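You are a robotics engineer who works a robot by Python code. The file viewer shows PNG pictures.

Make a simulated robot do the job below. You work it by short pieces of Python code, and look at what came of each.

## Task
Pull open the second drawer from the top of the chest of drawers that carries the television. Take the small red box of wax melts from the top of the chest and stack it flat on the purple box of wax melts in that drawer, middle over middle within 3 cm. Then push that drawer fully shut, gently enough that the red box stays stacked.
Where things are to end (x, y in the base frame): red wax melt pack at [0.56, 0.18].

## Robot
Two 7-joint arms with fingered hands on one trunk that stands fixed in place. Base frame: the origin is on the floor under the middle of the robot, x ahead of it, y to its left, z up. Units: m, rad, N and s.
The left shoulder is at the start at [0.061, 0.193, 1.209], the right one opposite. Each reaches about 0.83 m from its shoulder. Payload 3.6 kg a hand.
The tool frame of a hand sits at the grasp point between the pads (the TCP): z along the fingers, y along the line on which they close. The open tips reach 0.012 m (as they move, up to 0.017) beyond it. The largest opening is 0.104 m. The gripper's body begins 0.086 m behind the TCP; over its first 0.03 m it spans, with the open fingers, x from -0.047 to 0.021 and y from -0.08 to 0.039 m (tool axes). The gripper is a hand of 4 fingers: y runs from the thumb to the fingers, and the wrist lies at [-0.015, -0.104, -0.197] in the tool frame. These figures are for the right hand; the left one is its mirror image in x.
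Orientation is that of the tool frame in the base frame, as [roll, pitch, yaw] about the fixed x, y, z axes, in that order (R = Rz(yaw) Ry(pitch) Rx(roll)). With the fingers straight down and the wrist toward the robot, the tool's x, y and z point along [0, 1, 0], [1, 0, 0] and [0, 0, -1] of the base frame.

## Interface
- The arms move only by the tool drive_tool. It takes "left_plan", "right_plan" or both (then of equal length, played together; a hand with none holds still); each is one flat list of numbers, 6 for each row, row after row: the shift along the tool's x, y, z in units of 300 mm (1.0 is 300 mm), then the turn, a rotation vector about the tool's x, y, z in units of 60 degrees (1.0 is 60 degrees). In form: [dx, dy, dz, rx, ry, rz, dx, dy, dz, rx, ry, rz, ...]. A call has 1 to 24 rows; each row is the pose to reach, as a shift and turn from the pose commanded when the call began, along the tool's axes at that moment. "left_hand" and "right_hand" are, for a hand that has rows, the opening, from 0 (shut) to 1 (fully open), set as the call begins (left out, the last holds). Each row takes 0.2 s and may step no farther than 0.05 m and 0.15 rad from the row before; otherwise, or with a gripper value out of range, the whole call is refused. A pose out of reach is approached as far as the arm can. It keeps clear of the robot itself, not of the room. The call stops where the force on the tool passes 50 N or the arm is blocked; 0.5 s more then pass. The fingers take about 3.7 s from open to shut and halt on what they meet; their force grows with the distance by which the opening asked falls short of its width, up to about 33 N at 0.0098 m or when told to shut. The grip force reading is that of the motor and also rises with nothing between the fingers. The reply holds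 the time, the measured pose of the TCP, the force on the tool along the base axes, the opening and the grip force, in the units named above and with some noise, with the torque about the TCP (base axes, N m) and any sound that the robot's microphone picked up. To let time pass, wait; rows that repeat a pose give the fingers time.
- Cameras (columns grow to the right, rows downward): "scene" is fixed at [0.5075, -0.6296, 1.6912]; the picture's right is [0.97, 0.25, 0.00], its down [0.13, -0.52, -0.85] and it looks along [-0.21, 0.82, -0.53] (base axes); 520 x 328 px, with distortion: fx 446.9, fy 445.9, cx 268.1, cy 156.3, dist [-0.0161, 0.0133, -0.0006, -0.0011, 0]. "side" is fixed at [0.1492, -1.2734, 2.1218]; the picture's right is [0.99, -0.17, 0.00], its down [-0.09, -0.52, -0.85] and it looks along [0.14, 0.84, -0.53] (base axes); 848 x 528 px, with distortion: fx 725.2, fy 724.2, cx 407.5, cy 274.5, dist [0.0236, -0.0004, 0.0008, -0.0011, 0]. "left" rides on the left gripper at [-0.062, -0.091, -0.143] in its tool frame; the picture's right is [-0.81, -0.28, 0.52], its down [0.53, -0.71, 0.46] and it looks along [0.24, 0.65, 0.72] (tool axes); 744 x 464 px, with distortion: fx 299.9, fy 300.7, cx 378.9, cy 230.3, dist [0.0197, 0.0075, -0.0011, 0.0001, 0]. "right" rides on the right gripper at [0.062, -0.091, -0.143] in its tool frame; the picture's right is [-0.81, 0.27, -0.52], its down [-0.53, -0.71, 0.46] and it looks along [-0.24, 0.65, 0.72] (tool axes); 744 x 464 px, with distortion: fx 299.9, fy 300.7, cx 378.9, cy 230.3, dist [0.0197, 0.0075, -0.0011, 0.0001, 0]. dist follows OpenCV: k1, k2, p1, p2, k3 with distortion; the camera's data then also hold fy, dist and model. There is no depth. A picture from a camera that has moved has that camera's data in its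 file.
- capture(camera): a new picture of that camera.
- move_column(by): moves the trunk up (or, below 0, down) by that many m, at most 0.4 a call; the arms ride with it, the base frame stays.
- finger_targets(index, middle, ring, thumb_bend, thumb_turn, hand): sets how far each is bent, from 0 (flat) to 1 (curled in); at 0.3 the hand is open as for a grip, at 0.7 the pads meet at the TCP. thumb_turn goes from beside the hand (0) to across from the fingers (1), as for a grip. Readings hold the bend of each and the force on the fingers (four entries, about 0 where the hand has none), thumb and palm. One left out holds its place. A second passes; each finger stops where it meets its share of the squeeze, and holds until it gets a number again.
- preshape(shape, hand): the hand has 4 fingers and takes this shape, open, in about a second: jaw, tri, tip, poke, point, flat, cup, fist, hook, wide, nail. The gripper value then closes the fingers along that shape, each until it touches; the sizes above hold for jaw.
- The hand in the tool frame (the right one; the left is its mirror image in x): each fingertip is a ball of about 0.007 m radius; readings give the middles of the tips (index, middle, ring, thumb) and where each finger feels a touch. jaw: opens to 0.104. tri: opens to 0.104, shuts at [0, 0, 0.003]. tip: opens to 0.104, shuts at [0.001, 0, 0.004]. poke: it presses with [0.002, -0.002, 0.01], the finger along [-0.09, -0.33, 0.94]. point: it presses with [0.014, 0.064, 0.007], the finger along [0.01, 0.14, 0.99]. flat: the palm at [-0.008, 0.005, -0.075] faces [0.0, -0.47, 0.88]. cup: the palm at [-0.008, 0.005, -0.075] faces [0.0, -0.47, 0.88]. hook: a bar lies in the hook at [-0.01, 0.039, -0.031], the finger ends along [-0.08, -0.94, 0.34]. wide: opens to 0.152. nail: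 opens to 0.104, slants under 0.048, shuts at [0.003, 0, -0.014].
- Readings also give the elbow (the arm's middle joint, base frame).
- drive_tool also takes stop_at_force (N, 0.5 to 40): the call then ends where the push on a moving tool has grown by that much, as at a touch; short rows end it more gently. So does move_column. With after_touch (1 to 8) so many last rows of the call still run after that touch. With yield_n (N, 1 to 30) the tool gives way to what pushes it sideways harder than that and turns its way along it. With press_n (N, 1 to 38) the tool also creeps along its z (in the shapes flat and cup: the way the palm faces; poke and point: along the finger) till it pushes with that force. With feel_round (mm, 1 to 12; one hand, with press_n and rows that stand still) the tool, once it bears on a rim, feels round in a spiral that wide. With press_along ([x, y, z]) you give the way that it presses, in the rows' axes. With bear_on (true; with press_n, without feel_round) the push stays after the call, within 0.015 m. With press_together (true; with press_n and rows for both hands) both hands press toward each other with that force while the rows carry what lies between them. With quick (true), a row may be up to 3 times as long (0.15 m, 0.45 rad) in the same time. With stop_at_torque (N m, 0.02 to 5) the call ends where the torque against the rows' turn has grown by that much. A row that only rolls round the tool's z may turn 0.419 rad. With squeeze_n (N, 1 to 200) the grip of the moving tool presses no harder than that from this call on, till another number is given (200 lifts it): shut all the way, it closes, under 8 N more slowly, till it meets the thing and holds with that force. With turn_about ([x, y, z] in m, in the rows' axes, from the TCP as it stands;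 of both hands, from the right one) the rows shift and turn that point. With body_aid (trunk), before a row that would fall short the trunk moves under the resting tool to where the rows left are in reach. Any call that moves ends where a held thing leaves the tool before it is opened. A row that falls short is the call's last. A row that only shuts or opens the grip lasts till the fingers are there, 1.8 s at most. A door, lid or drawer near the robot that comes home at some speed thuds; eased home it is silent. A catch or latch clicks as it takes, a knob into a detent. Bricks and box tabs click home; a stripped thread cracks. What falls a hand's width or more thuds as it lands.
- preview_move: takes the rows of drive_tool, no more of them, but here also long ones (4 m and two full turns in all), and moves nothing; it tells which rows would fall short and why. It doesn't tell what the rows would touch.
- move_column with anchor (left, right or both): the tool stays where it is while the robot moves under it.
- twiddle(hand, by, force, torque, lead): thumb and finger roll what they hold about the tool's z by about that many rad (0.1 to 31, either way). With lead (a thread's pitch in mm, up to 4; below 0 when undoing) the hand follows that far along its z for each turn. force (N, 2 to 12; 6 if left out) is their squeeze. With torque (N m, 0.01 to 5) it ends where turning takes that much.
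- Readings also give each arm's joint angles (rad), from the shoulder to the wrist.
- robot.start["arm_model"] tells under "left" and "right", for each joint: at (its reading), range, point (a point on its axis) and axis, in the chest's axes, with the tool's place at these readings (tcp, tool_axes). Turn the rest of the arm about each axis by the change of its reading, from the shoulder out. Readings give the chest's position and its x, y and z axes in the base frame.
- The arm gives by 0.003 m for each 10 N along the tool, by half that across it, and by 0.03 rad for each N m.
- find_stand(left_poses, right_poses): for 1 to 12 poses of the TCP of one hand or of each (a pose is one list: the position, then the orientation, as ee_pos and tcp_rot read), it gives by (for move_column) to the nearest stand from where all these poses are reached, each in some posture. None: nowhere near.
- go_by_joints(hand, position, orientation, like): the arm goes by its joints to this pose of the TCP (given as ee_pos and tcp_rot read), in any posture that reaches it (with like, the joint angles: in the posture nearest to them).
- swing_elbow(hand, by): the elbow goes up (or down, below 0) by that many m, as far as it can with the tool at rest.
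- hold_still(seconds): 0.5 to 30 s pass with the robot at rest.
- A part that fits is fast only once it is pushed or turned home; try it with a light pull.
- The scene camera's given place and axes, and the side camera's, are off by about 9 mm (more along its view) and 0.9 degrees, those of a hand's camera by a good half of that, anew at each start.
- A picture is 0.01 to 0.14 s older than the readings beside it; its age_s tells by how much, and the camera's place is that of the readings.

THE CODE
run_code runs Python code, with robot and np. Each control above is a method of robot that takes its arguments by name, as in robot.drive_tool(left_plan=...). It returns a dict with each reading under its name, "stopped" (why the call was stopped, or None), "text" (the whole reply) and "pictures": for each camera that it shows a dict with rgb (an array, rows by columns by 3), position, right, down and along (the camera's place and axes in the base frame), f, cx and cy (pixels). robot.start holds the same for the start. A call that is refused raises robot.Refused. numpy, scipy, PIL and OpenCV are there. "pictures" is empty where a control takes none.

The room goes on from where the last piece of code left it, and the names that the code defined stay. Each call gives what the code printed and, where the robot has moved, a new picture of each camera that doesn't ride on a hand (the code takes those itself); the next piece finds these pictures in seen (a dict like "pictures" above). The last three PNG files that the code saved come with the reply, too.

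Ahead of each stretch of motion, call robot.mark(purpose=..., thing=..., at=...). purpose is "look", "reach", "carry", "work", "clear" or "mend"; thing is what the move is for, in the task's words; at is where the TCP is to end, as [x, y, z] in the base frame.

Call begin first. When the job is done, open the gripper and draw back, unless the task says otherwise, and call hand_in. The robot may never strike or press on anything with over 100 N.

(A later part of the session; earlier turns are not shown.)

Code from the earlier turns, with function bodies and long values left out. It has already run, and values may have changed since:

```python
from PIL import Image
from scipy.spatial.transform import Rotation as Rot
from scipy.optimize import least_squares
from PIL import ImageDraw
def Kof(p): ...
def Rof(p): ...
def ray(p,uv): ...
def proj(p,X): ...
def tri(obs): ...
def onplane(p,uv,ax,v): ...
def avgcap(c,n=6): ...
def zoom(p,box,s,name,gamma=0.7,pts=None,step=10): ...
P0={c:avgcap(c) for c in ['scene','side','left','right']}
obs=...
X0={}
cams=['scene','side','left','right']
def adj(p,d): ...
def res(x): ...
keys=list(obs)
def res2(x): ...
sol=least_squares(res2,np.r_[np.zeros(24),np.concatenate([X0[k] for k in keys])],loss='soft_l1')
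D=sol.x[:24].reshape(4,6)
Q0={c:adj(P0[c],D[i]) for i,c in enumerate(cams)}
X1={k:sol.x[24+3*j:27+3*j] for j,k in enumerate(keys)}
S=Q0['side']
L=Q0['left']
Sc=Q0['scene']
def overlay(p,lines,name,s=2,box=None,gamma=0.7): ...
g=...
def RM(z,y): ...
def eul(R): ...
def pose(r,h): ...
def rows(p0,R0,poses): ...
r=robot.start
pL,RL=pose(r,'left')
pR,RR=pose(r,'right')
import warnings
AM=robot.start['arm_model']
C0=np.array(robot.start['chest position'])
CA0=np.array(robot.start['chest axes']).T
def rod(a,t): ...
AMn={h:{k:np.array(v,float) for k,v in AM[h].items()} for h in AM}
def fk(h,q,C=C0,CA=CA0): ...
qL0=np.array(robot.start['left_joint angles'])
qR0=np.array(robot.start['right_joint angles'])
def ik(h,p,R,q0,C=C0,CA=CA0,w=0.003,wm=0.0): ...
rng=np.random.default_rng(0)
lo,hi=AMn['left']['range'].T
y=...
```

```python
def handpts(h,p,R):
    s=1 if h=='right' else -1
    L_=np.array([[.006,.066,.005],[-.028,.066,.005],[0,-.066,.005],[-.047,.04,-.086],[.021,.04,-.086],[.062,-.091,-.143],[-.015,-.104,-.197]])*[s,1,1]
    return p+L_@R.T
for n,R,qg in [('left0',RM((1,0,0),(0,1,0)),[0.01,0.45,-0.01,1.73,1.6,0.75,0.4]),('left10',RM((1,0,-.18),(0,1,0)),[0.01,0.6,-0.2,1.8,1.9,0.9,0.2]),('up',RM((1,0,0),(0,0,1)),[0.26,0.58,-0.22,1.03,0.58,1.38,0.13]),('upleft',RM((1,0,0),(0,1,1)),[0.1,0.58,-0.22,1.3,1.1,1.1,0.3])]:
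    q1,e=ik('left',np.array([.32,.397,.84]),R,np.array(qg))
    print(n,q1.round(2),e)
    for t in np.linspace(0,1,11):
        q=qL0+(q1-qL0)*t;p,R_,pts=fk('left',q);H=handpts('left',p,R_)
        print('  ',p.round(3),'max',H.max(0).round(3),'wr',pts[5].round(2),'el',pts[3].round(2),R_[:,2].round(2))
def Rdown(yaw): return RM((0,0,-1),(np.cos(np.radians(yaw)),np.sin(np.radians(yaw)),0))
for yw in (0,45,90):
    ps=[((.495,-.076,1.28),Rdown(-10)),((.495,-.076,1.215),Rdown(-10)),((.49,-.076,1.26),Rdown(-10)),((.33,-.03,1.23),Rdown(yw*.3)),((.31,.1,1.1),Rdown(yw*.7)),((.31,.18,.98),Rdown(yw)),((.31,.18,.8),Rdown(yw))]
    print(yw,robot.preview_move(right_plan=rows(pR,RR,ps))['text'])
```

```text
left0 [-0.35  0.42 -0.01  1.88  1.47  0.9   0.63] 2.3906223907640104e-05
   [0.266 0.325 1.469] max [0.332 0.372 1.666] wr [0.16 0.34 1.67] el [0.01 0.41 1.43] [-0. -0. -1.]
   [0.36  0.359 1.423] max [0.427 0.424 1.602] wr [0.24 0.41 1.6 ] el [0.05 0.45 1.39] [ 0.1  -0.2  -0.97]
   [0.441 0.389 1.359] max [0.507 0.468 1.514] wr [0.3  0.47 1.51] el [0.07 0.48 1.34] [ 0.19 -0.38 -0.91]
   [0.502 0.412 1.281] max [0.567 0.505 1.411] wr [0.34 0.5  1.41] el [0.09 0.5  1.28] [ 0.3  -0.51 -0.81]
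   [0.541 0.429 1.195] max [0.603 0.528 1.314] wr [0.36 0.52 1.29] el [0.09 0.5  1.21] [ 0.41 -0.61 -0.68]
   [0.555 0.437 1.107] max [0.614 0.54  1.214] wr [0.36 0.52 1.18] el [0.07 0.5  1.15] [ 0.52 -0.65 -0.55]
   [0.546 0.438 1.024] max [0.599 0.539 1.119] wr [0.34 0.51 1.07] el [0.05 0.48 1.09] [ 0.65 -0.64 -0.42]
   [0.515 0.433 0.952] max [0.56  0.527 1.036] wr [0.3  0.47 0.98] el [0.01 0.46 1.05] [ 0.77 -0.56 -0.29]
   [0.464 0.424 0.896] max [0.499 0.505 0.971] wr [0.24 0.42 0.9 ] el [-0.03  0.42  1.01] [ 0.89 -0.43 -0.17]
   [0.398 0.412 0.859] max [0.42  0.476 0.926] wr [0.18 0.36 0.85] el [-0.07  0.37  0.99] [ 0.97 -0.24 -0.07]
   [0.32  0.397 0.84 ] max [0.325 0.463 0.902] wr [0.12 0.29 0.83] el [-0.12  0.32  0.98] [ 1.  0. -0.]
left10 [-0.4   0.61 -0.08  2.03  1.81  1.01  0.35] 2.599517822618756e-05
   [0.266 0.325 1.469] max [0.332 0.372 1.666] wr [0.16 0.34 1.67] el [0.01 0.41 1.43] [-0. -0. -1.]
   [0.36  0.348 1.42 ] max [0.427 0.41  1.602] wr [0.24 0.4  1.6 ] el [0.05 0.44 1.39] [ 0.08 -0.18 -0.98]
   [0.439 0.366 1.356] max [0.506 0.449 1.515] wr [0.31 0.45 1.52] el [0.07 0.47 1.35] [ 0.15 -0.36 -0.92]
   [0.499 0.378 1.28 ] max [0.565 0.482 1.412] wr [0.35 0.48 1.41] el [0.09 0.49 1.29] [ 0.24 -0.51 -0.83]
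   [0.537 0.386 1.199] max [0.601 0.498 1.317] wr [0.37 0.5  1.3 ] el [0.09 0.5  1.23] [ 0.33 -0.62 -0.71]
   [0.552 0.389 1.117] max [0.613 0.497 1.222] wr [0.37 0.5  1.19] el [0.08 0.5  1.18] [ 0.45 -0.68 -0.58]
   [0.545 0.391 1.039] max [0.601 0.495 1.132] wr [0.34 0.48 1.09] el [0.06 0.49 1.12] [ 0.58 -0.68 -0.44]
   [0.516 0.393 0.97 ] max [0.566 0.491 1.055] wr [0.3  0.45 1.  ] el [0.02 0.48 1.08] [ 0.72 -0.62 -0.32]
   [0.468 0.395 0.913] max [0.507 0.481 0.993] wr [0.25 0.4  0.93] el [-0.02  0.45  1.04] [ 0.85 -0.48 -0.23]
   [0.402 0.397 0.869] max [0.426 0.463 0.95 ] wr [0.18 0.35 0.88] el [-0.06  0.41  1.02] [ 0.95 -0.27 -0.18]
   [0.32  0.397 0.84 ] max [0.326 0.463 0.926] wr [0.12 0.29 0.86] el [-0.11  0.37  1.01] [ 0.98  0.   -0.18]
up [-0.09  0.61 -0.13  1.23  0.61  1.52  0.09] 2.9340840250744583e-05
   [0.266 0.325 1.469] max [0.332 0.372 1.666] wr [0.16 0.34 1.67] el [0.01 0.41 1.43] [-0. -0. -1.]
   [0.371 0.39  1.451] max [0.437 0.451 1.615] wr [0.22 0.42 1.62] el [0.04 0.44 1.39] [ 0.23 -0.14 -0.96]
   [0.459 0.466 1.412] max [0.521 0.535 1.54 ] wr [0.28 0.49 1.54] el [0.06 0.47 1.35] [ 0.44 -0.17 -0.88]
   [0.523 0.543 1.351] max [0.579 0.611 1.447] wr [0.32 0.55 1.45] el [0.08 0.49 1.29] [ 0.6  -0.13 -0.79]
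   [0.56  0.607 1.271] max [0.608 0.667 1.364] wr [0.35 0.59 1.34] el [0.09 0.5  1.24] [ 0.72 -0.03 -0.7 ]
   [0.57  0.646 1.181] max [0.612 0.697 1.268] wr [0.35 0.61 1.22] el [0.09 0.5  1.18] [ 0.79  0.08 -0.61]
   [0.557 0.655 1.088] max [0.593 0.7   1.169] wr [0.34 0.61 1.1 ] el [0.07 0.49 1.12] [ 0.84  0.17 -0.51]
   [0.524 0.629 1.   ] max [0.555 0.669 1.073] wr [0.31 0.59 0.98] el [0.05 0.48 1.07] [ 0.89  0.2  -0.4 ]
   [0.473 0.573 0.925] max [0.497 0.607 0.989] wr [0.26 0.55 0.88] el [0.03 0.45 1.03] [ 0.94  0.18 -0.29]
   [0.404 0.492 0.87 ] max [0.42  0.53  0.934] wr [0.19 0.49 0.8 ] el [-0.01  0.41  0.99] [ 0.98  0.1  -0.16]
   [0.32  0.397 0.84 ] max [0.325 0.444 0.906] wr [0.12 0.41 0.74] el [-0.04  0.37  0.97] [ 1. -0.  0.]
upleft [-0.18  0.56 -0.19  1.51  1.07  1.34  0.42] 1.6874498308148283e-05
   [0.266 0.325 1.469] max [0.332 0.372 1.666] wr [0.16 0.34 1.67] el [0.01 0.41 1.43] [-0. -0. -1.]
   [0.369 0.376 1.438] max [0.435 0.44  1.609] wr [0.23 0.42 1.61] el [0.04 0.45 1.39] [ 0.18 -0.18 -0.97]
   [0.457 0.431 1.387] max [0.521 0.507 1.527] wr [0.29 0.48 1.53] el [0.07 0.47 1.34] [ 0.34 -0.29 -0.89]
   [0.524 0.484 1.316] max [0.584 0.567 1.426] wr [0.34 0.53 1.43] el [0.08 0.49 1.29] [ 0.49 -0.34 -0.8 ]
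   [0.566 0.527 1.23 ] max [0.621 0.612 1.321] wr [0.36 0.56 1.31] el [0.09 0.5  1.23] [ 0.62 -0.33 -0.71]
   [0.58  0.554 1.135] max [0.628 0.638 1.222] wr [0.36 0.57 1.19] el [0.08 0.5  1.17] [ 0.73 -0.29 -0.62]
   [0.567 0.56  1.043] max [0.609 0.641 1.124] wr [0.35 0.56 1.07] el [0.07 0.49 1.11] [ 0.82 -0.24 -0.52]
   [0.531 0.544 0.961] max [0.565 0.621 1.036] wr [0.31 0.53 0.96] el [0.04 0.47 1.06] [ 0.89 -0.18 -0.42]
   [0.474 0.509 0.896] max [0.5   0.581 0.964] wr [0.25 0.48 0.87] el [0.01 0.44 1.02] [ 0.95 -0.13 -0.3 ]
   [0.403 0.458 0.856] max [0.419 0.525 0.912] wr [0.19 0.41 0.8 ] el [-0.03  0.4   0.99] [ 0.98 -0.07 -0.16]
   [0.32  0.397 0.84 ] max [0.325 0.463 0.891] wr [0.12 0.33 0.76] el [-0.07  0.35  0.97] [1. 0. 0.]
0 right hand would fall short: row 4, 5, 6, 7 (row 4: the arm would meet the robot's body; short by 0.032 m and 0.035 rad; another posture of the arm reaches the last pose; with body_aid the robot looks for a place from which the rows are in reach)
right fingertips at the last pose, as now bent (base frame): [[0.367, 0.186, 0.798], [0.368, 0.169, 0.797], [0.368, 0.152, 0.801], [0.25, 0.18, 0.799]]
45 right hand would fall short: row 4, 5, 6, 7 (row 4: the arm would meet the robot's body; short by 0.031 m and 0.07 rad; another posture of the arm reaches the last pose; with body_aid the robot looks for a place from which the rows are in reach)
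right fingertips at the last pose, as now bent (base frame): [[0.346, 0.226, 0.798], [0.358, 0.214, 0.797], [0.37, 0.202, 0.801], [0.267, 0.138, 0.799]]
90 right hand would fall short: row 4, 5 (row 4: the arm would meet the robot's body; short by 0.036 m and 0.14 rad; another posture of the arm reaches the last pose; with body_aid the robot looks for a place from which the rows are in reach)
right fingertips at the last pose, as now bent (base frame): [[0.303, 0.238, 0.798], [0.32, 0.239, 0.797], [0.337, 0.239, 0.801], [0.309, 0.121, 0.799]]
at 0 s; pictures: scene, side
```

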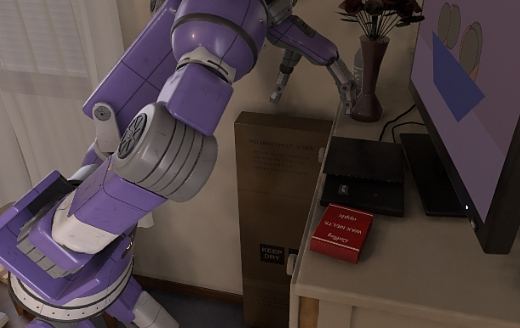

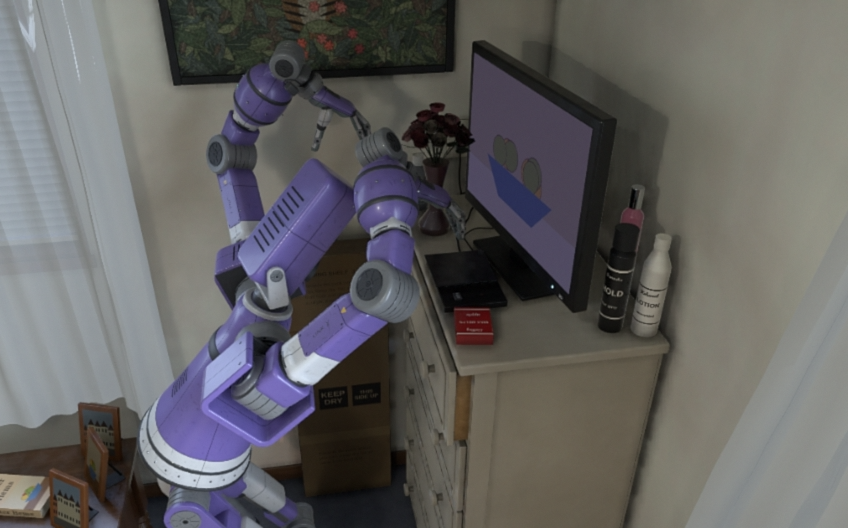

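```python
print('card top',onplane(Sc,(235,123),0,.09),onplane(Sc,(242,112),0,.09),'wall',onplane(S,(285,478),2,0),onplane(Sc,(200,299),2,0))
import time
def plan_joint(h,q0,qg,pg,Rg,cost,N=12):
    lo,hi=AMn[h]['range'].T
    def local(q,last):
        p,R,pts=fk(h,q); c=cost(p,R,pts,q)
        e=np.r_[(p-pg)*100,30*Rot.from_matrix(Rg.T@R).as_rotvec()] if last else np.zeros(6)
        return np.r_[q*0.5,p*8,R.flatten()*1.0],np.r_[c,e]
    f0=local(q0,False)[0]
    def fun(x):
        Q=x.reshape(N,7);o=[local(q,i==N-1) for i,q in enumerate(Q)]
        F=np.array([f0]+[a for a,b in o]);return np.r_[np.diff(F,axis=0).flatten(),np.concatenate([b for a,b in o])]
    def jac(x):
        Q=x.reshape(N,7);nf=len(f0);nc=len(local(q0,False)[1]);J=np.zeros((N*(nf+nc),N*7))
        for i,q in enumerate(Q):
            a,b=local(q,i==N-1)
            for j in range(7):
                qq=q.copy();qq[j]+=1e-5;a2,b2=local(qq,i==N-1);da=(a2-a)/1e-5
                J[i*nf:(i+1)*nf,i*7+j]=da
                if i<N-1:J[(i+1)*nf:(i+2)*nf,i*7+j]=-da
                J[N*nf+i*nc:N*nf+(i+1)*nc,i*7+j]=(b2-b)/1e-5
        return J
    x0=np.clip(np.linspace(q0,qg,N+1)[1:],lo+.151,hi-.151).flatten()
    s=least_squares(fun,x0,jac,bounds=(np.tile(lo+.15,N),np.tile(hi-.15,N)),max_nfev=60)
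    return s.x.reshape(N,7),s.cost
def costL(p,R,pts,q):
    H=handpts('left',p,R)
    return 60*np.r_[np.maximum(H[:,0]-.35,0),np.maximum(H[:,1]-.56,0),max(pts[5][1]-.52,0),max(.29-pts[5][1],0),max(.32-pts[3][1],0),np.maximum(.22-H[:,1],0)]
plans={}
for n,R,qg in [('left0',RM((1,0,0),(0,1,0)),[-0.35,0.42,-0.01,1.88,1.47,0.9,0.63]),('up',RM((1,0,0),(0,0,1)),[-0.09,0.61,-0.13,1.23,0.61,1.52,0.09]),('right',RM((1,0,0),(0,-1,0)),[0.27,1.44,-0.71,1.57,0.54,0.73,-0.84])]:
    t0=time.time();Q,c=plan_joint('left',qL0,np.array(qg),np.array([.32,.397,.84]),R,costL);plans[n]=Q
    print(n,c,time.time()-t0)
    ps=[]
    for q in Q:
        p,R_,pts=fk('left',q);ps.append((p,R_));print('  ',q.round(2),p.round(3),'wr',pts[5].round(2),'el',pts[3].round(2),R_[:,2].round(2),R_[:,1].round(2))
    ps+=[((.437,.397,.84),R),((.3,.397,.84),R),((.17,.397,.84),R)]
    print(robot.preview_move(left_plan=rows(pL,RL,ps))['text'])
```

```text
card top [0.09  0.606 1.007] [0.09   0.6857 1.0088] wall [0.0198 0.693  0.    ] [-0.1529  0.6767  0.    ]
left0 2.0735045626242257 1.0012085437774658
   [ 0.76  2.03  0.75  1.65  2.23 -1.8   0.54] [0.275 0.323 1.413] wr [0.17 0.38 1.6 ] el [0.03 0.46 1.36] [ 0.02 -0.2  -0.98] [ 1.   -0.04  0.03]
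   [ 0.68  1.7   0.91  1.84  2.16 -1.8   0.7 ] [0.282 0.323 1.357] wr [0.17 0.42 1.53] el [0.06 0.5  1.27] [ 0.02 -0.39 -0.92] [ 1.   -0.07  0.05]
   [ 0.44  1.39  1.17  2.    2.11 -1.8   0.77] [0.282 0.33  1.298] wr [0.17 0.46 1.45] el [0.07 0.5  1.18] [ 0.03 -0.56 -0.83] [ 1.   -0.06  0.07]
   [ 0.17  1.12  1.34  2.09  2.09 -1.72  0.71] [0.282 0.343 1.236] wr [0.17 0.49 1.36] el [0.04 0.49 1.1 ] [ 0.05 -0.69 -0.72] [ 1.   -0.01  0.08]
   [-0.09  0.9   1.38  2.12  2.08 -1.54  0.56] [0.286 0.359 1.174] wr [0.16 0.51 1.27] el [-0.02  0.45  1.06] [ 0.11 -0.78 -0.61] [0.99 0.08 0.08]
   [-0.36  0.71  1.35  2.15  2.1  -1.29  0.4 ] [0.284 0.372 1.115] wr [0.14 0.52 1.19] el [-0.09  0.42  1.05] [ 0.23 -0.83 -0.51] [0.97 0.22 0.07]
   [-0.54  0.59  1.21  2.13  2.16 -1.02  0.24] [0.286 0.389 1.059] wr [0.12 0.52 1.12] el [-0.14  0.39  1.06] [ 0.37 -0.83 -0.41] [0.92 0.39 0.04]
   [-0.64  0.5   1.04  2.15  2.16 -0.71  0.17] [0.292 0.399 1.008] wr [0.1  0.49 1.06] el [-0.16  0.36  1.07] [ 0.55 -0.76 -0.35] [0.81 0.58 0.  ]
   [-0.67  0.42  0.83  2.21  2.01 -0.35  0.23] [0.303 0.403 0.962] wr [0.09 0.45 1.01] el [-0.18  0.34  1.06] [ 0.73 -0.61 -0.31] [ 0.63  0.77 -0.02]
   [-0.66  0.45  0.54  2.21  1.76  0.11  0.41] [0.316 0.403 0.919] wr [0.1  0.39 0.96] el [-0.17  0.34  1.06] [ 0.87 -0.42 -0.26] [ 0.43  0.9  -0.02]
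   [-0.54  0.46  0.24  2.09  1.57  0.54  0.54] [0.32  0.401 0.879] wr [0.1  0.34 0.89] el [-0.15  0.34  1.03] [ 0.97 -0.22 -0.14] [0.22 0.98 0.  ]
   [-0.35  0.42 -0.01  1.89  1.48  0.9   0.63] [0.32  0.397 0.84 ] wr [0.12 0.29 0.83] el [-0.12  0.32  0.98] [ 1. -0. -0.] [ 0.  1. -0.]
left hand would fall short: row 10 (row 10: the arm would meet the robot's body; short by 0.01 m and 0.052 rad; another posture of the arm reaches the last pose; with body_aid the robot looks for a place from which the rows are in reach)
left fingertips at the last pose, as now bent (base frame): [[0.173, 0.454, 0.846], [0.174, 0.455, 0.829], [0.17, 0.456, 0.812], [0.172, 0.337, 0.84]]
up 2.0121109653057876 1.4908335208892822
   [ 0.72  1.95  0.93  1.71  2.02 -1.85  0.49] [0.277 0.349 1.421] wr [0.14 0.38 1.6 ] el [0.04 0.47 1.34] [ 0.17 -0.05 -0.98] [ 0.99 -0.02  0.17]
   [ 0.59  1.61  1.2   1.96  1.83 -1.86  0.53] [0.285 0.373 1.369] wr [0.12 0.41 1.52] el [0.06 0.5  1.25] [ 0.34 -0.11 -0.93] [ 0.94 -0.02  0.34]
   [ 0.37  1.31  1.46  2.15  1.71 -1.81  0.46] [0.289 0.401 1.314] wr [0.1  0.44 1.44] el [0.06 0.5  1.16] [ 0.47 -0.13 -0.87] [0.88 0.04 0.47]
   [ 0.1   1.01  1.63  2.28  1.64 -1.57  0.32] [0.294 0.429 1.257] wr [0.09 0.46 1.35] el [0.01 0.47 1.07] [ 0.59 -0.13 -0.8 ] [0.81 0.11 0.58]
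   [-0.19  0.71  1.63  2.35  1.61 -1.17  0.15] [0.298 0.454 1.202] wr [0.09 0.47 1.27] el [-0.07  0.42  1.03] [ 0.69 -0.1  -0.72] [0.72 0.19 0.66]
   [-0.46  0.51  1.46  2.36  1.6  -0.69 -0.01] [0.304 0.478 1.146] wr [0.09 0.47 1.19] el [-0.14  0.37  1.04] [ 0.76 -0.05 -0.64] [0.63 0.28 0.73]
   [-0.69  0.45  1.17  2.36  1.41 -0.13  0.  ] [0.311 0.487 1.09 ] wr [0.09 0.46 1.11] el [-0.18  0.35  1.08] [ 0.83  0.05 -0.56] [0.51 0.34 0.79]
   [-0.72  0.47  0.87  2.29  1.09  0.25  0.09] [0.317 0.471 1.04 ] wr [0.1  0.44 1.04] el [-0.18  0.35  1.08] [ 0.89  0.09 -0.46] [0.42 0.29 0.86]
   [-0.64  0.49  0.61  2.12  0.84  0.57  0.15] [0.319 0.453 0.989] wr [0.1  0.43 0.96] el [-0.16  0.35  1.06] [ 0.94  0.09 -0.34] [0.32 0.22 0.92]
   [-0.49  0.5   0.4   1.88  0.64  0.86  0.2 ] [0.32  0.435 0.939] wr [0.1  0.42 0.88] el [-0.14  0.35  1.02] [ 0.97  0.07 -0.22] [0.21 0.15 0.97]
   [-0.31  0.48  0.24  1.58  0.48  1.14  0.23] [0.32  0.416 0.889] wr [0.11 0.42 0.81] el [-0.1   0.34  0.99] [ 0.99  0.04 -0.11] [0.1  0.07 0.99]
   [-0.09  0.44  0.12  1.23  0.35  1.43  0.25] [0.32  0.397 0.84 ] wr [0.12 0.41 0.74] el [-0.05  0.33  0.95] [ 1.  0. -0.] [0. 0. 1.]
every row is in reach
left fingertips at the last pose, as now bent (base frame): [[0.173, 0.39, 0.898], [0.174, 0.407, 0.899], [0.17, 0.424, 0.9], [0.172, 0.396, 0.781]]
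right 2.164066442601198 1.3369166851043701
   [ 0.91  2.26  0.42  1.63  2.31 -1.72  0.17] [0.27  0.344 1.411] wr [0.17 0.36 1.61] el [-0.01  0.43  1.4 ] [-0.03  0.06 -1.  ] [ 0.99 -0.14 -0.04]
   [ 1.07  2.22  0.15  1.8   2.32 -1.6  -0.02] [0.274 0.363 1.353] wr [0.19 0.38 1.56] el [-0.03  0.44  1.38] [-0.05  0.13 -0.99] [ 0.96 -0.27 -0.08]
   [ 1.2   2.21 -0.11  1.95  2.3  -1.48 -0.21] [0.277 0.381 1.293] wr [0.2 0.4 1.5] el [-0.05  0.44  1.36] [-0.05  0.19 -0.98] [ 0.91 -0.39 -0.13]
   [ 1.3   2.23 -0.36  2.07  2.26 -1.35 -0.42] [0.28  0.399 1.233] wr [0.21 0.41 1.44] el [-0.06  0.45  1.35] [-0.04  0.25 -0.97] [ 0.85 -0.51 -0.17]
   [ 1.35  2.27 -0.61  2.18  2.2  -1.18 -0.64] [0.281 0.415 1.172] wr [0.21 0.43 1.38] el [-0.07  0.44  1.34] [-0.    0.31 -0.95] [ 0.77 -0.61 -0.2 ]
   [ 1.32  2.34 -0.85  2.29  2.12 -0.89 -0.87] [0.284 0.429 1.107] wr [0.2  0.43 1.32] el [-0.08  0.43  1.35] [ 0.09  0.38 -0.92] [ 0.7  -0.68 -0.21]
   [ 1.23  2.35 -1.09  2.36  2.   -0.56 -1.08] [0.287 0.442 1.042] wr [0.19 0.44 1.24] el [-0.08  0.43  1.36] [ 0.21  0.43 -0.88] [ 0.63 -0.75 -0.22]
   [ 1.1   2.28 -1.31  2.36  1.82 -0.19 -1.25] [0.291 0.45  0.979] wr [0.17 0.45 1.17] el [-0.05  0.45  1.35] [ 0.36  0.47 -0.81] [ 0.56 -0.8  -0.22]
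   [ 0.85  2.18 -1.45  2.33  1.51  0.36 -1.28] [0.299 0.437 0.939] wr [0.14 0.45 1.1 ] el [-0.    0.46  1.35] [ 0.6   0.42 -0.68] [ 0.46 -0.88 -0.14]
   [ 0.68  1.97 -1.52  2.16  1.31  0.78 -1.38] [0.308 0.425 0.905] wr [0.12 0.47 1.02] el [0.04 0.49 1.3 ] [ 0.81  0.3  -0.5 ] [ 0.32 -0.95 -0.05]
   [ 0.53  1.71 -1.48  1.88  1.11  1.11 -1.47] [0.315 0.411 0.872] wr [0.12 0.49 0.94] el [0.06 0.51 1.22] [ 0.95  0.15 -0.27] [ 0.16 -0.99 -0.  ]
   [ 0.44  1.44 -1.38  1.53  0.91  1.36 -1.52] [0.32  0.397 0.84 ] wr [0.12 0.5  0.86] el [0.07 0.5  1.14] [ 1.  0. -0.] [ 0. -1. -0.]
left hand would fall short: row 11, 12, 13, 14, 15 (row 11: joint 2, 7 at its end (1 is at the shoulder); short by 0.011 m and 0.087 rad; another posture of the arm reaches the last pose; with body_aid the robot looks for a place from which the rows are in reach)
left fingertips at the last pose, as now bent (base frame): [[0.173, 0.338, 0.834], [0.174, 0.337, 0.851], [0.17, 0.336, 0.868], [0.172, 0.455, 0.84]]
at 0 s; pictures: scene, side
```

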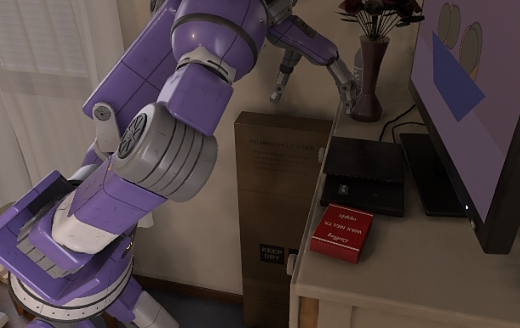

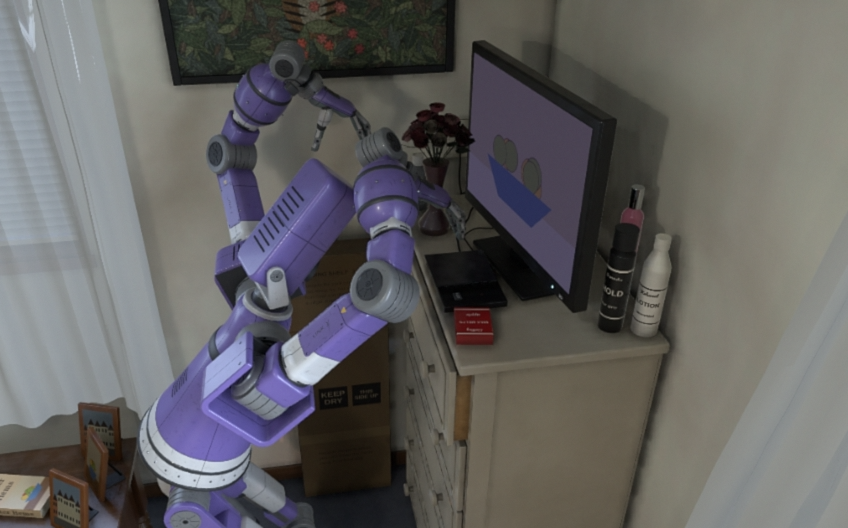

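```python
from scipy.interpolate import CubicSpline, PchipInterpolator
def path(p0,R0,wps,n=None,vmax=0.04,wmax=0.12,ease=(True,True)):
    ps=np.array([p0]+[np.array(w[0],float) for w in wps]);Rs=[R0]+[w[1] for w in wps]
    rv=np.array([Rot.from_matrix(R0.T@R).as_rotvec() for R in Rs])
    d=[max(np.linalg.norm(ps[i+1]-ps[i])/vmax,Rot.from_matrix(Rs[i].T@Rs[i+1]).magnitude()/wmax,1e-4) for i in range(len(ps)-1)]
    s=np.r_[0,np.cumsum(d)];f=PchipInterpolator(s,np.c_[ps,rv])
    if n is None: n=int(np.ceil(s[-1]))+ease[0]+ease[1]
    v=np.ones(n)
    for i,e in enumerate((.35,.7)):
        if i<n:
            if ease[0]: v[i]=min(v[i],e)
            if ease[1]: v[-1-i]=min(v[-1-i],e)
    u=np.cumsum(v)/v.sum()*s[-1]
    return [(x[:3],R0@Rot.from_rotvec(x[3:]).as_matrix()) for x in f(u)]
def show(r,h):
    print('stopped',r['stopped'],'t',r['t'],'chest',r['chest position'])
    for k in ['ee_pos','tcp_rot','contact_force','wrist_torque','finger_gap','grasp_force','finger forces','fingertips','joint angles','elbow']: print(' ',k,r[h+'_'+k])
    ex=[l for l in r['text'].split('\n') if not any(l.startswith(k+':') for k in robot.start)]
    if ex: print(' extra',ex)
RK=RM((1,0,0),(0,0,1))
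wps=[fk('left',q)[:2] for q in plans['up'][:-2]]+[((.324,.414,.885),fk('left',plans['up'][-2])[1]),((.36,.397,.84),RK)]
ps=path(pL,RL,wps)
print(len(ps),robot.preview_move(left_plan=rows(pL,RL,ps+[((.44,.397,.84),RK),((.16,.397,.84),RK)][:24-len(ps)]))['text'])
pv=robot.preview_move(left_plan=rows(pL,RL,ps))['text']
cmd={'left':(pL,RL),'right':(pR,RR)}
def go(h,ps,hand=None,**kw):
    a={h+'_plan':rows(*cmd[h],ps)}
    if hand is not None:a[h+'_hand']=hand
    r=robot.drive_tool(**a,**kw)
    cmd[h]=(np.array(ps[-1][0],float),ps[-1][1]) if r['stopped'] is None else pose(r,h)
    show(r,h);return r
if pv.startswith('every row'):
    robot.mark(purpose='reach',thing='knob of the second drawer',at=[.437,.397,.84])
    r=go('left',ps,0.7)
    L1=avgcap('left');zoom(L1,(0,0,744,464),2,'a.png',step=50)
```

```text
20 every row is in reach
left fingertips at the last pose, as now bent (base frame): [[0.163, 0.39, 0.898], [0.164, 0.407, 0.899], [0.16, 0.424, 0.9], [0.162, 0.396, 0.781]]
stopped None t 4.5 chest [0.0417, -0.0002, 1.2159]
  ee_pos [0.3607, 0.3966, 0.8392]
  tcp_rot [1.564, -0.001, 1.568]
  contact_force [0.2, 0.1, -0.1]
  wrist_torque [-0.03, -0.01, 0.0]
  finger_gap 0.0731
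  grasp_force 0.1
  finger forces [0.0, 0.0, 0.1, 0.0, 0.0, 0.0]
  fingertips [[-0.0059, 0.0441, 0.0039], [0.0113, 0.043, 0.0047], [0.027, 0.0441, -0.0004], [0.0003, -0.045, 0.003]]
  joint angles [0.85, -0.094, 1.941, 1.164, 1.639, -2.018, -2.014]
  elbow [0.1818, 0.1926, 0.9171]
 extra ["left joints allow a turn about the tool's z of: [1.222, -3.316]"]
at 5 s; pictures: scene, side, a.png
```

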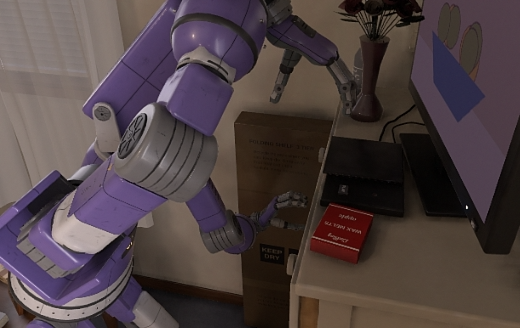

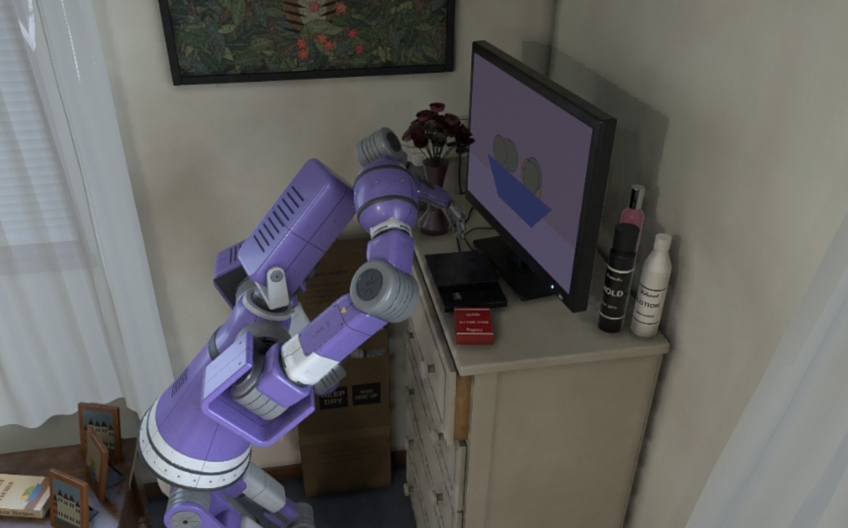

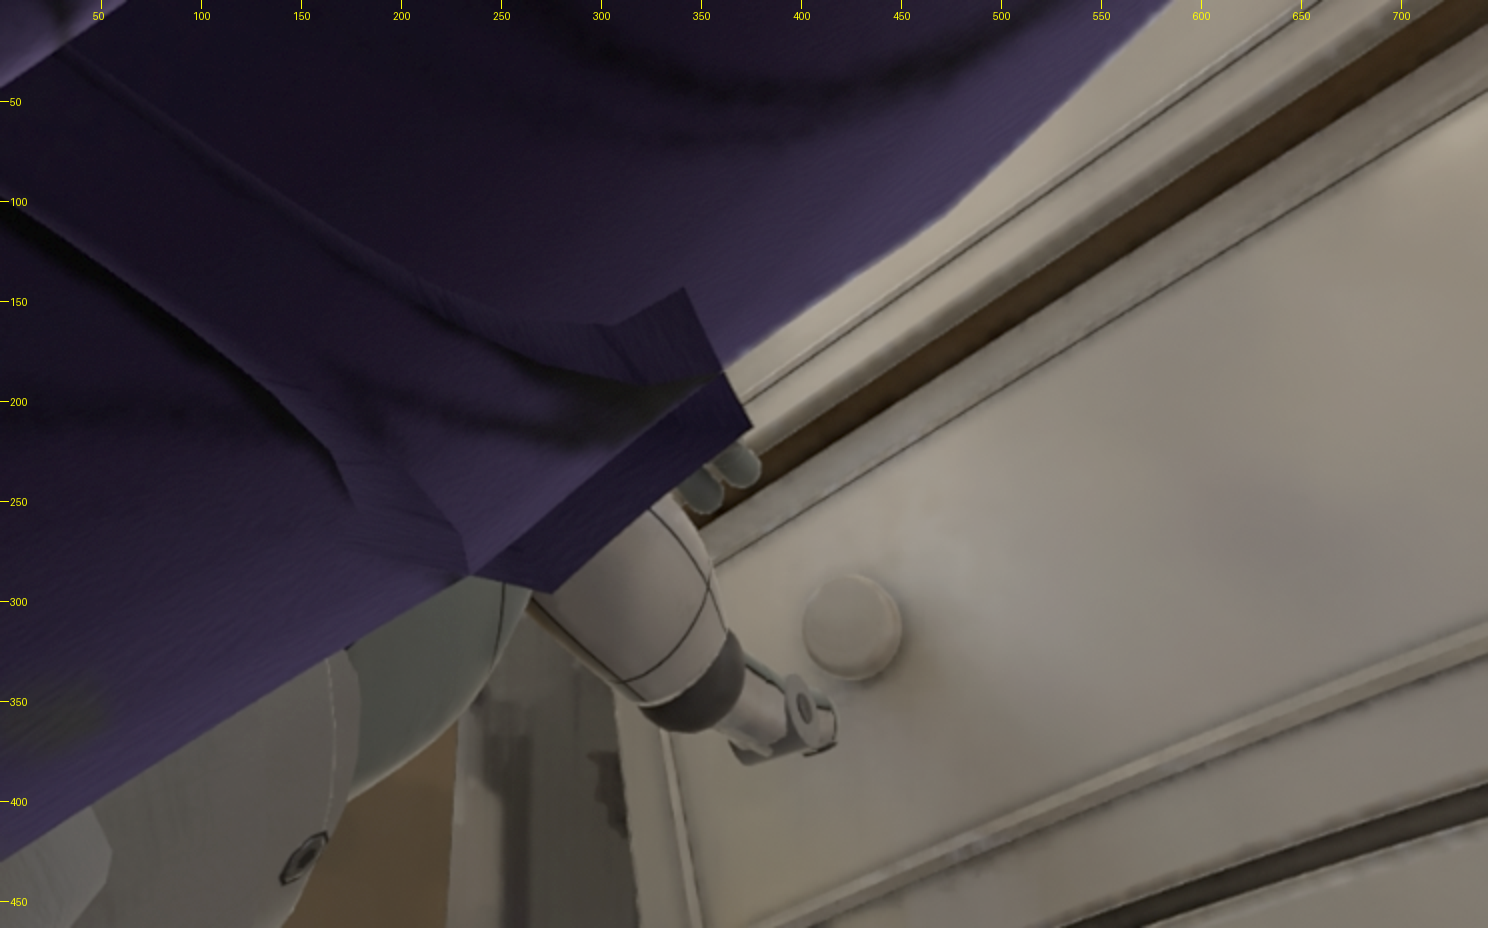

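```python
qL1=np.array(r['left_joint angles'])
def sim(h,q,ps,C=C0,CA=CA0,wm=0,verbose=True,every=3):
    for i,(p,R) in enumerate(ps):
        q,e=ik(h,np.array(p),R,q,C,CA,w=0.003,wm=wm)
        if verbose and (i%every==0 or i==len(ps)-1): print('  ',i,np.array(p).round(2),q.round(2),'el',fk(h,q,C,CA)[2][3].round(2),round(e,3))
    return q
q=sim('left',qL0,ps)
print('actual',qL1)
for roll in (0,20,45,90):
    R=RM((1,0,0),(0,np.sin(np.radians(roll)),np.cos(np.radians(roll))))
    p2=path(*cmd['left'],[((.437,.397,.84),R)])+[((x,.397,.84),R) for x in np.linspace(.41,.16,8)]
    print(roll);sim('left',qL1,p2,every=4)
    print(robot.preview_move(left_plan=rows(*cmd['left'],p2))['text'].split('\n')[0])
# hand camera correction in the tool frame
def handadj(h,p,R):
    i=cams.index(h);R0=RL if h=='left' else RR
    return adj(p,np.r_[R@R0.T@D[i][:3],R@R0.T@D[i][3:]])
L1a=handadj('left',L1,RK)
zoom(L1,(330,210,480,400),6,'a.png',pts=[proj(L1,X1['k2L'])[0],proj(L1a,X1['k2L'])[0]]+list(proj(L1,pose(r,'left')[0]+np.array(r['left_fingertips'])@pose(r,'left')[1].T)))
print(proj(L1,X1['k2L']),proj(L1a,X1['k2L']))
print(proj(L1a,pose(r,'left')[0]+np.array(r['left_fingertips'])@pose(r,'left')[1].T))
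print(onplane(L1,(425.3,312.5),0,.433),onplane(L1a,(425.3,312.5),0,.433))
```

```text
0 [0.27 0.33 1.46] [ 0.78  2.26  0.67  1.49  2.23 -1.82  0.35] el [0.01 0.42 1.42] 0.0
   3 [0.28 0.37 1.37] [ 1.09  1.65  0.66  1.95  1.86 -1.81  0.52] el [0.05 0.5  1.26] 0.0
   6 [0.29 0.42 1.27] [ 0.81  1.01  1.22  2.26  1.51 -1.99  0.35] el [0.12 0.47 1.08] 0.0
   9 [0.3  0.47 1.16] [ 0.73  0.47  1.47  2.36  1.27 -1.85 -0.1 ] el [0.14 0.36 0.96] 0.0
   12 [0.32 0.47 1.05] [ 0.76 -0.08  1.64  2.31  1.31 -1.54 -0.74] el [0.16 0.2  0.91] 0.0
   15 [0.32 0.44 0.94] [ 0.77 -0.26  1.79  1.88  1.7  -1.64 -1.43] el [0.16 0.14 0.92] 0.0
   18 [0.35 0.4  0.85] [ 0.75 -0.16  1.78  1.28  1.8  -1.88 -1.94] el [0.15 0.17 0.91] 0.0
   19 [0.36 0.4  0.84] [ 0.75 -0.13  1.76  1.18  1.79 -1.9  -2.02] el [0.15 0.18 0.91] 0.0
actual [ 0.85  -0.094  1.941  1.164  1.639 -2.018 -2.014]
0
   0 [0.37 0.4  0.84] [ 0.87 -0.1   1.92  1.16  1.62 -1.99 -2.03] el [0.18 0.19 0.92] 0.0
   4 [0.41 0.4  0.84] [ 0.91 -0.08  1.88  1.1   1.57 -1.93 -2.1 ] el [0.2  0.19 0.93] 0.0
   8 [0.27 0.4  0.84] [ 0.6  -0.15  1.81  1.25  1.96 -1.99 -1.9 ] el [0.11 0.18 0.9 ] 0.0
   11 [0.16 0.4  0.84] [ 0.27 -0.14  1.64  1.19  2.3  -1.99 -1.9 ] el [0.01 0.18 0.9 ] 0.0
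every row is in reach
20
   0 [0.37 0.4  0.84] [ 0.87 -0.11  1.94  1.18  1.63 -1.98 -1.99] el [0.19 0.19 0.92] 0.0
   4 [0.44 0.4  0.84] [ 1.   -0.16  1.96  1.14  1.56 -1.77 -1.86] el [0.22 0.17 0.94] 0.0
   8 [0.3  0.4  0.84] [ 0.84 -0.19  2.07  1.34  1.74 -1.94 -1.6 ] el [0.17 0.16 0.92] 0.0
   12 [0.16 0.4  0.84] [ 0.49 -0.19  2.02  1.29  2.08 -1.99 -1.46] el [0.07 0.16 0.9 ] 0.0
every row is in reach
45
   0 [0.36 0.4  0.84] [ 0.86 -0.11  1.94  1.19  1.64 -1.99 -1.98] el [0.18 0.19 0.92] 0.0
   4 [0.4  0.4  0.84] [ 0.98 -0.21  2.    1.25  1.61 -1.77 -1.7 ] el [0.21 0.15 0.94] 0.0
   8 [0.44 0.4  0.84] [ 1.09 -0.29  2.04  1.34  1.54 -1.56 -1.47] el [0.24 0.13 0.96] 0.0
   12 [0.3  0.4  0.84] [ 0.91 -0.31  2.14  1.52  1.7  -1.73 -1.21] el [0.19 0.12 0.93] 0.0
   16 [0.16 0.4  0.84] [ 0.66 -0.26  2.26  1.48  1.89 -1.89 -1.02] el [0.11 0.14 0.9 ] 0.0
every row is in reach
90
   0 [0.36 0.4  0.84] [ 0.86 -0.11  1.94  1.19  1.65 -1.99 -1.97] el [0.18 0.18 0.92] 0.0
   4 [0.38 0.4  0.84] [ 0.95 -0.22  2.01  1.29  1.64 -1.79 -1.65] el [0.21 0.15 0.93] 0.0
   8 [0.4  0.4  0.84] [ 1.08 -0.34  2.08  1.46  1.56 -1.55 -1.29] el [0.23 0.11 0.96] 0.0
   12 [0.43 0.4  0.84] [ 1.31 -0.38  2.27  1.64  1.28 -1.42 -0.92] el [0.28 0.1  1.  ] 0.0
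   16 [0.41 0.4  0.84] [ 1.39 -0.38  2.37  1.78  1.13 -1.42 -0.67] el [0.29 0.09 1.02] 0.0
   20 [0.27 0.4  0.84] [ 1.14 -0.34  2.47  1.91  1.29 -1.68 -0.41] el [0.24 0.11 0.97] 0.0
   23 [0.16 0.4  0.84] [ 0.9  -0.27  2.55  1.85  1.45 -1.83 -0.26] el [0.18 0.12 0.92] 0.0
every row is in reach
[[426.4718 316.7312]] [[425.5393 311.9813]]
[[372.992  230.943 ]
 [355.5008 244.6972]
 [334.7999 251.6516]
 [405.7897 353.0441]]
[0.433  0.3965 0.8433] [0.433  0.3973 0.8396]
at 5 s; pictures: scene, side, a.png
```

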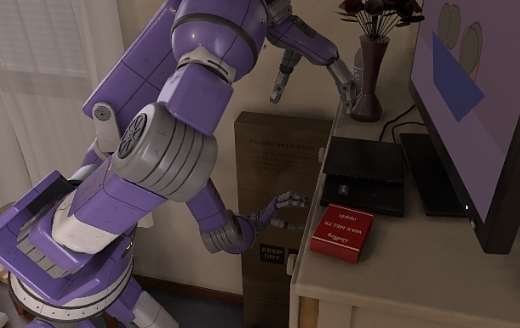

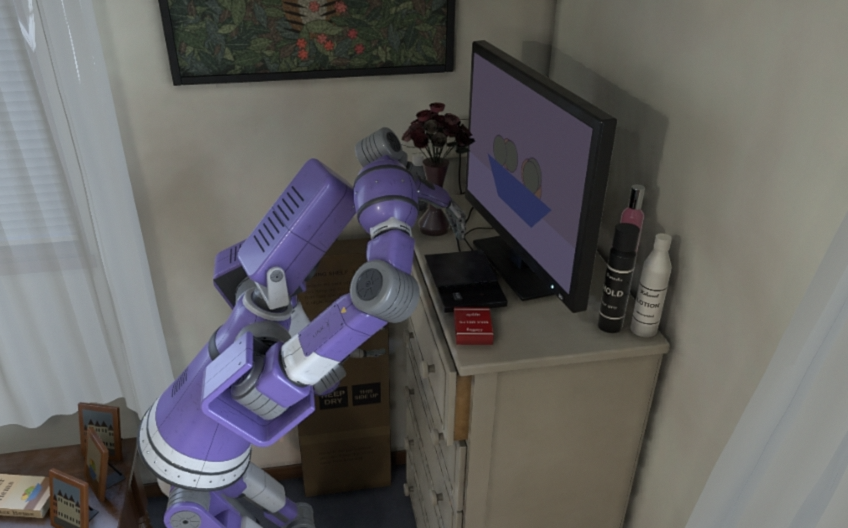

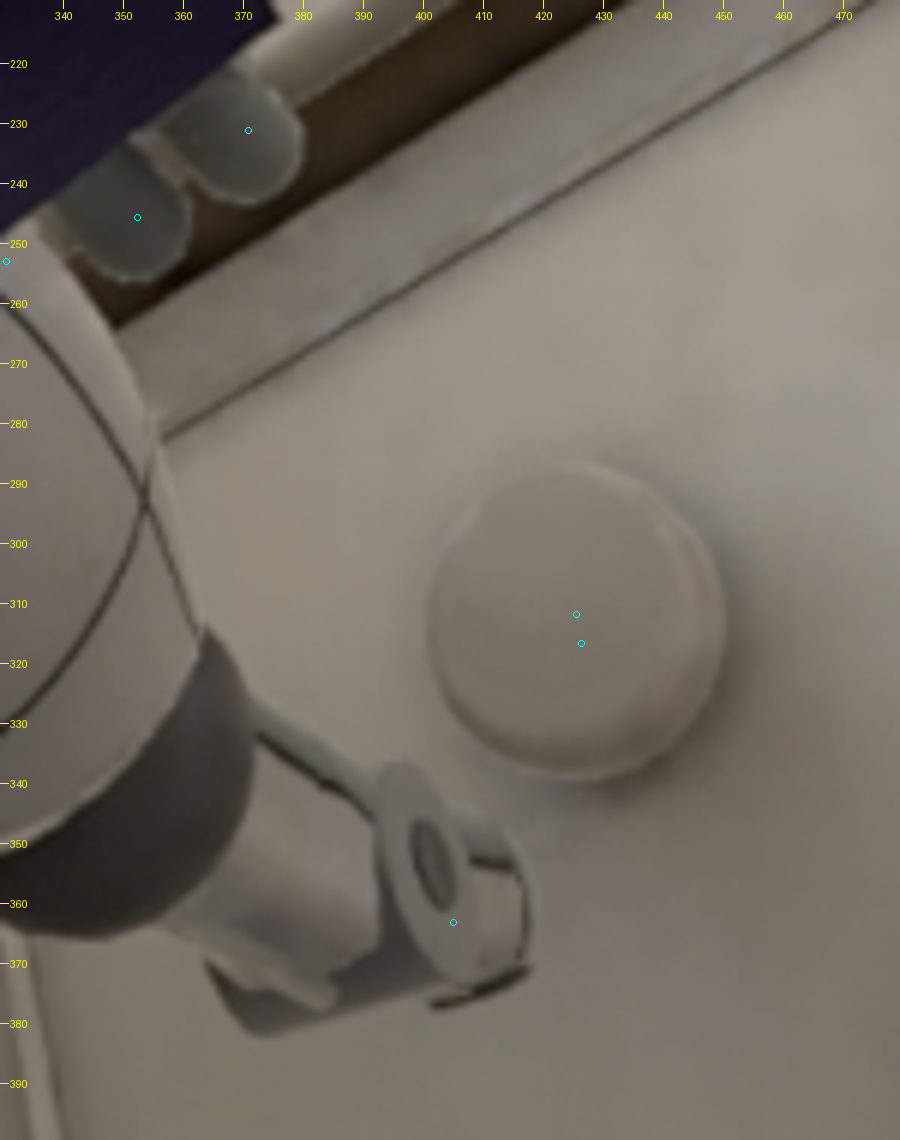

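```python
# general bundle adjustment: views -> (camera, picture)
views={c:(c,P0[c]) for c in cams}; views['L1']=('left',L1)
obs['k2L']['L1']=(425.3,312.7)
def camadj(p,d):  # d in the camera's own axes
    R=Rof(p).T; return adj(p,np.r_[R@d[:3],R@d[3:]])
def toolcam(h):
    p=dict(P0[h]);s=1 if h=='right' else -1
    pp,R0=(pL,RL) if h=='left' else (pR,RR)
    R0=Rdown(0)
    p['position']=np.array([.062*s,-.091,-.143])
    for k in['right','down','along']:p[k]=R0.T@P0[h][k]
    return p
TC={h:toolcam(h) for h in('left','right')}
tipobs=[('left',r['left_fingertips'][0],(369.3,232.5)),('left',r['left_fingertips'][1],(351.2,246)),
        ('right',robot.start['right_fingertips'][0],(398,215.3)),('right',robot.start['right_fingertips'][1],(416.8,229.3)),('right',robot.start['right_fingertips'][2],(438,238.3))]
def BA(extra=None):
    keys=list(obs);vn=list(views);nv=len(vn)
    def unpack(x):
        Dc={c:x[6*i:6*i+6] for i,c in enumerate(cams)};Dv={v:x[24+6*i:30+6*i] for i,v in enumerate(vn)}
        X={k:x[24+6*nv+3*j:27+6*nv+3*j] for j,k in enumerate(keys)}
        return Dc,Dv,X,{v:camadj(views[v][1],Dc[views[v][0]]+Dv[v]) for v in vn}
    def f(x):
        Dc,Dv,X,Q=unpack(x);out=[]
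        for i,c in enumerate(cams):
            s=1 if i<2 else .55; out+=list(Dc[c][:3]/(0.0055*s))+list(Dc[c][3:]/(0.009*s))
        for v in vn:
            s=1 if views[v][0] in TC else .01; out+=list(Dv[v][:3]/(.0008*s))+list(Dv[v][3:]/(.002*s))
            ks=[k for k in keys if v in obs[k]]
            if ks: out+=list(((proj(Q[v],[X[k] for k in ks])-np.array([obs[k][v] for k in ks]))/.7).flatten())
        for h,t,uv in tipobs: out+=list((proj(camadj(TC[h],Dc[h]),t)[0]-uv)/1.5)
        for s in 'LR':
            for i in (3,4,5): out+=list((X[f'k{i}{s}']-X[f'k2{s}'])[:2]/0.001)
        for i in range(1,6): out.append((X[f'k{i}L'][2]-X[f'k{i}R'][2])/0.001)
        for k in ['bFR','bNL','bNR']: out.append((X[k][2]-X['bFL'][2])/0.001)
        if extra: out+=extra(X)
        return np.array(out)
    x0=np.r_[np.zeros(24+6*nv),np.concatenate([tri([(views[v][1],uv) for v,uv in obs[k].items()])[0] for k in keys])]
    s=least_squares(f,x0,loss='soft_l1',f_scale=2.5,x_scale=.003);print('cost',s.cost)
    Dc,Dv,X,Q=unpack(s.x);return Dc,X,Q
Dc,X2,Q2=BA()
for c in Dc: print(c,Dc[c])
for k in X2: print(k,X2[k])
for h,t,uv in tipobs: print(proj(camadj(TC[h],Dc[h]),t)[0]-uv)
print('knob size',np.linalg.norm(onplane(Q2['L1'],(425.5,286.5),0,.432)-onplane(Q2['L1'],(425.5,339.3),0,.432)),np.linalg.norm(onplane(Q2['L1'],(400.5,313),0,.432)-onplane(Q2['L1'],(450.3,313),0,.432)))
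for n,uv in dict(front=(402.8,335.5),headback=(408.5,335.5),stemb=(413,335)).items(): print(n,onplane(Q2['side'],uv,1,X2['k2L'][1]))
for n,uv in dict(stembase=(284.5,375),headback=(280,387)).items(): print(n,onplane(Q2['right'],uv,2,X2['k1R'][2]+.004))
```

```text
cost 26.453184313072942
scene [ 0.005  -0.0012 -0.0009  0.0014  0.004   0.0079]
side [ 0.0001  0.0023  0.004  -0.0054  0.0024 -0.0015]
left [-0.0001 -0.0015 -0.0094 -0.0023  0.0027  0.0011]
right [-0.0042  0.0004  0.0056  0.0005  0.0058 -0.0009]
bFL [ 0.4665 -0.0204  1.2237]
bFR [ 0.5403 -0.0338  1.2239]
bNL [ 0.4497 -0.1173  1.2231]
bNR [ 0.5232 -0.1309  1.2234]
bNLb [ 0.4497 -0.1177  1.1998]
bNRb [ 0.5234 -0.1317  1.2012]
bFLb [ 0.4676 -0.0204  1.2004]
play [0.4847 0.0273 1.2213]
led [0.5398 0.0278 1.2181]
dvdNL [ 0.4498 -0.004   1.2155]
dvdFL [0.4425 0.2009 1.2263]
k1R [ 0.4035 -0.0173  1.0571]
k2R [ 0.4331 -0.0168  0.8404]
k3R [ 0.4337 -0.0172  0.6248]
k1L [0.4022 0.3956 1.057 ]
k2L [0.4326 0.3953 0.8404]
k3L [0.4324 0.3956 0.625 ]
k4L [0.4324 0.3954 0.4098]
k5L [0.4329 0.3954 0.1935]
k4R [ 0.4332 -0.0168  0.4098]
k5R [ 0.433  -0.017   0.1935]
[-0.067  -0.5318]
[ 0.2188 -0.0375]
[-0.5918  0.6023]
[-0.4759 -0.7687]
[0.4193 0.2033]
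knob size 0.042034358607403746 0.043087835512979004
front [0.423  0.3953 0.8427]
headback [0.4398 0.3953 0.8406]
stemb [0.4531 0.3953 0.8408]
stembase [ 0.4242 -0.0161  1.0611]
headback [ 0.409  -0.0175  1.0611]
at 5 s; pictures: none, as the robot has not moved
```

```python
robot.mark(purpose='reach',thing='knob of the second drawer',at=[.436,.394,.841])
r=go('left',path(*cmd['left'],[((.436,.394,.841),RK)],vmax=.02),0.58)
if np.linalg.norm(r['left_contact_force'])<5:
    r=go('left',[cmd['left']],0.0)
L2=avgcap('left',3);zoom(L2,(250,180,520,420),4,'a.png',step=20)
```

```text
stopped None t 6.2 chest [0.0416, -0.0003, 1.216]
  ee_pos [0.437, 0.3927, 0.8418]
  tcp_rot [1.566, 0.001, 1.57]
  contact_force [0.6, 0.2, 0.7]
  wrist_torque [0.01, -0.03, 0.02]
  finger_gap 0.061
  grasp_force 0.0
  finger forces [0.0, 0.0, 0.0, 0.0, 0.0, 0.1]
  fingertips [[-0.0066, 0.0372, 0.0041], [0.0105, 0.0372, 0.0038], [0.0273, 0.0381, 0.0003], [0.0001, -0.0379, 0.0029]]
  joint angles [1.033, -0.033, 2.059, 1.037, 1.346, -2.012, -2.176]
  elbow [0.2308, 0.2066, 0.945]
 extra ["left joints allow a turn about the tool's z of: [1.047, -4.189]"]
stopped None t 8.5 chest [0.0433, -0.0001, 1.2177]
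  ee_pos [0.4397, 0.3923, 0.8393]
  tcp_rot [1.569, 0.003, 1.57]
  contact_force [6.3, -3.1, -3.9]
  wrist_torque [0.02, -0.17, 0.08]
  finger_gap 0.025
  grasp_force 33.0
  finger forces [15.9, 7.0, 0.0, 0.1, 34.9, 0.0]
  fingertips [[-0.0071, 0.0162, 0.0019], [0.0115, 0.0182, 0.001], [0.0271, 0.0181, 0.0002], [-0.0022, -0.0132, 0.0011]]
  joint angles [1.031, -0.033, 2.058, 1.023, 1.34, -2.007, -2.187]
  elbow [0.2249, 0.2095, 0.9429]
 extra ['left_mean force: [1.95, -0.56, -0.29]', 'left_touch: [[-0.0054, 0.021, -0.0089], [0.0075, 0.0141, 0.0024], -, [-0.0022, -0.015, -0.0072]]', 'right_mean force: [0.18, 0.07, 0.09]', "left joints allow a turn about the tool's z of: [1.047, -4.189]"]
at 8 s; pictures: scene, side, a.png
```

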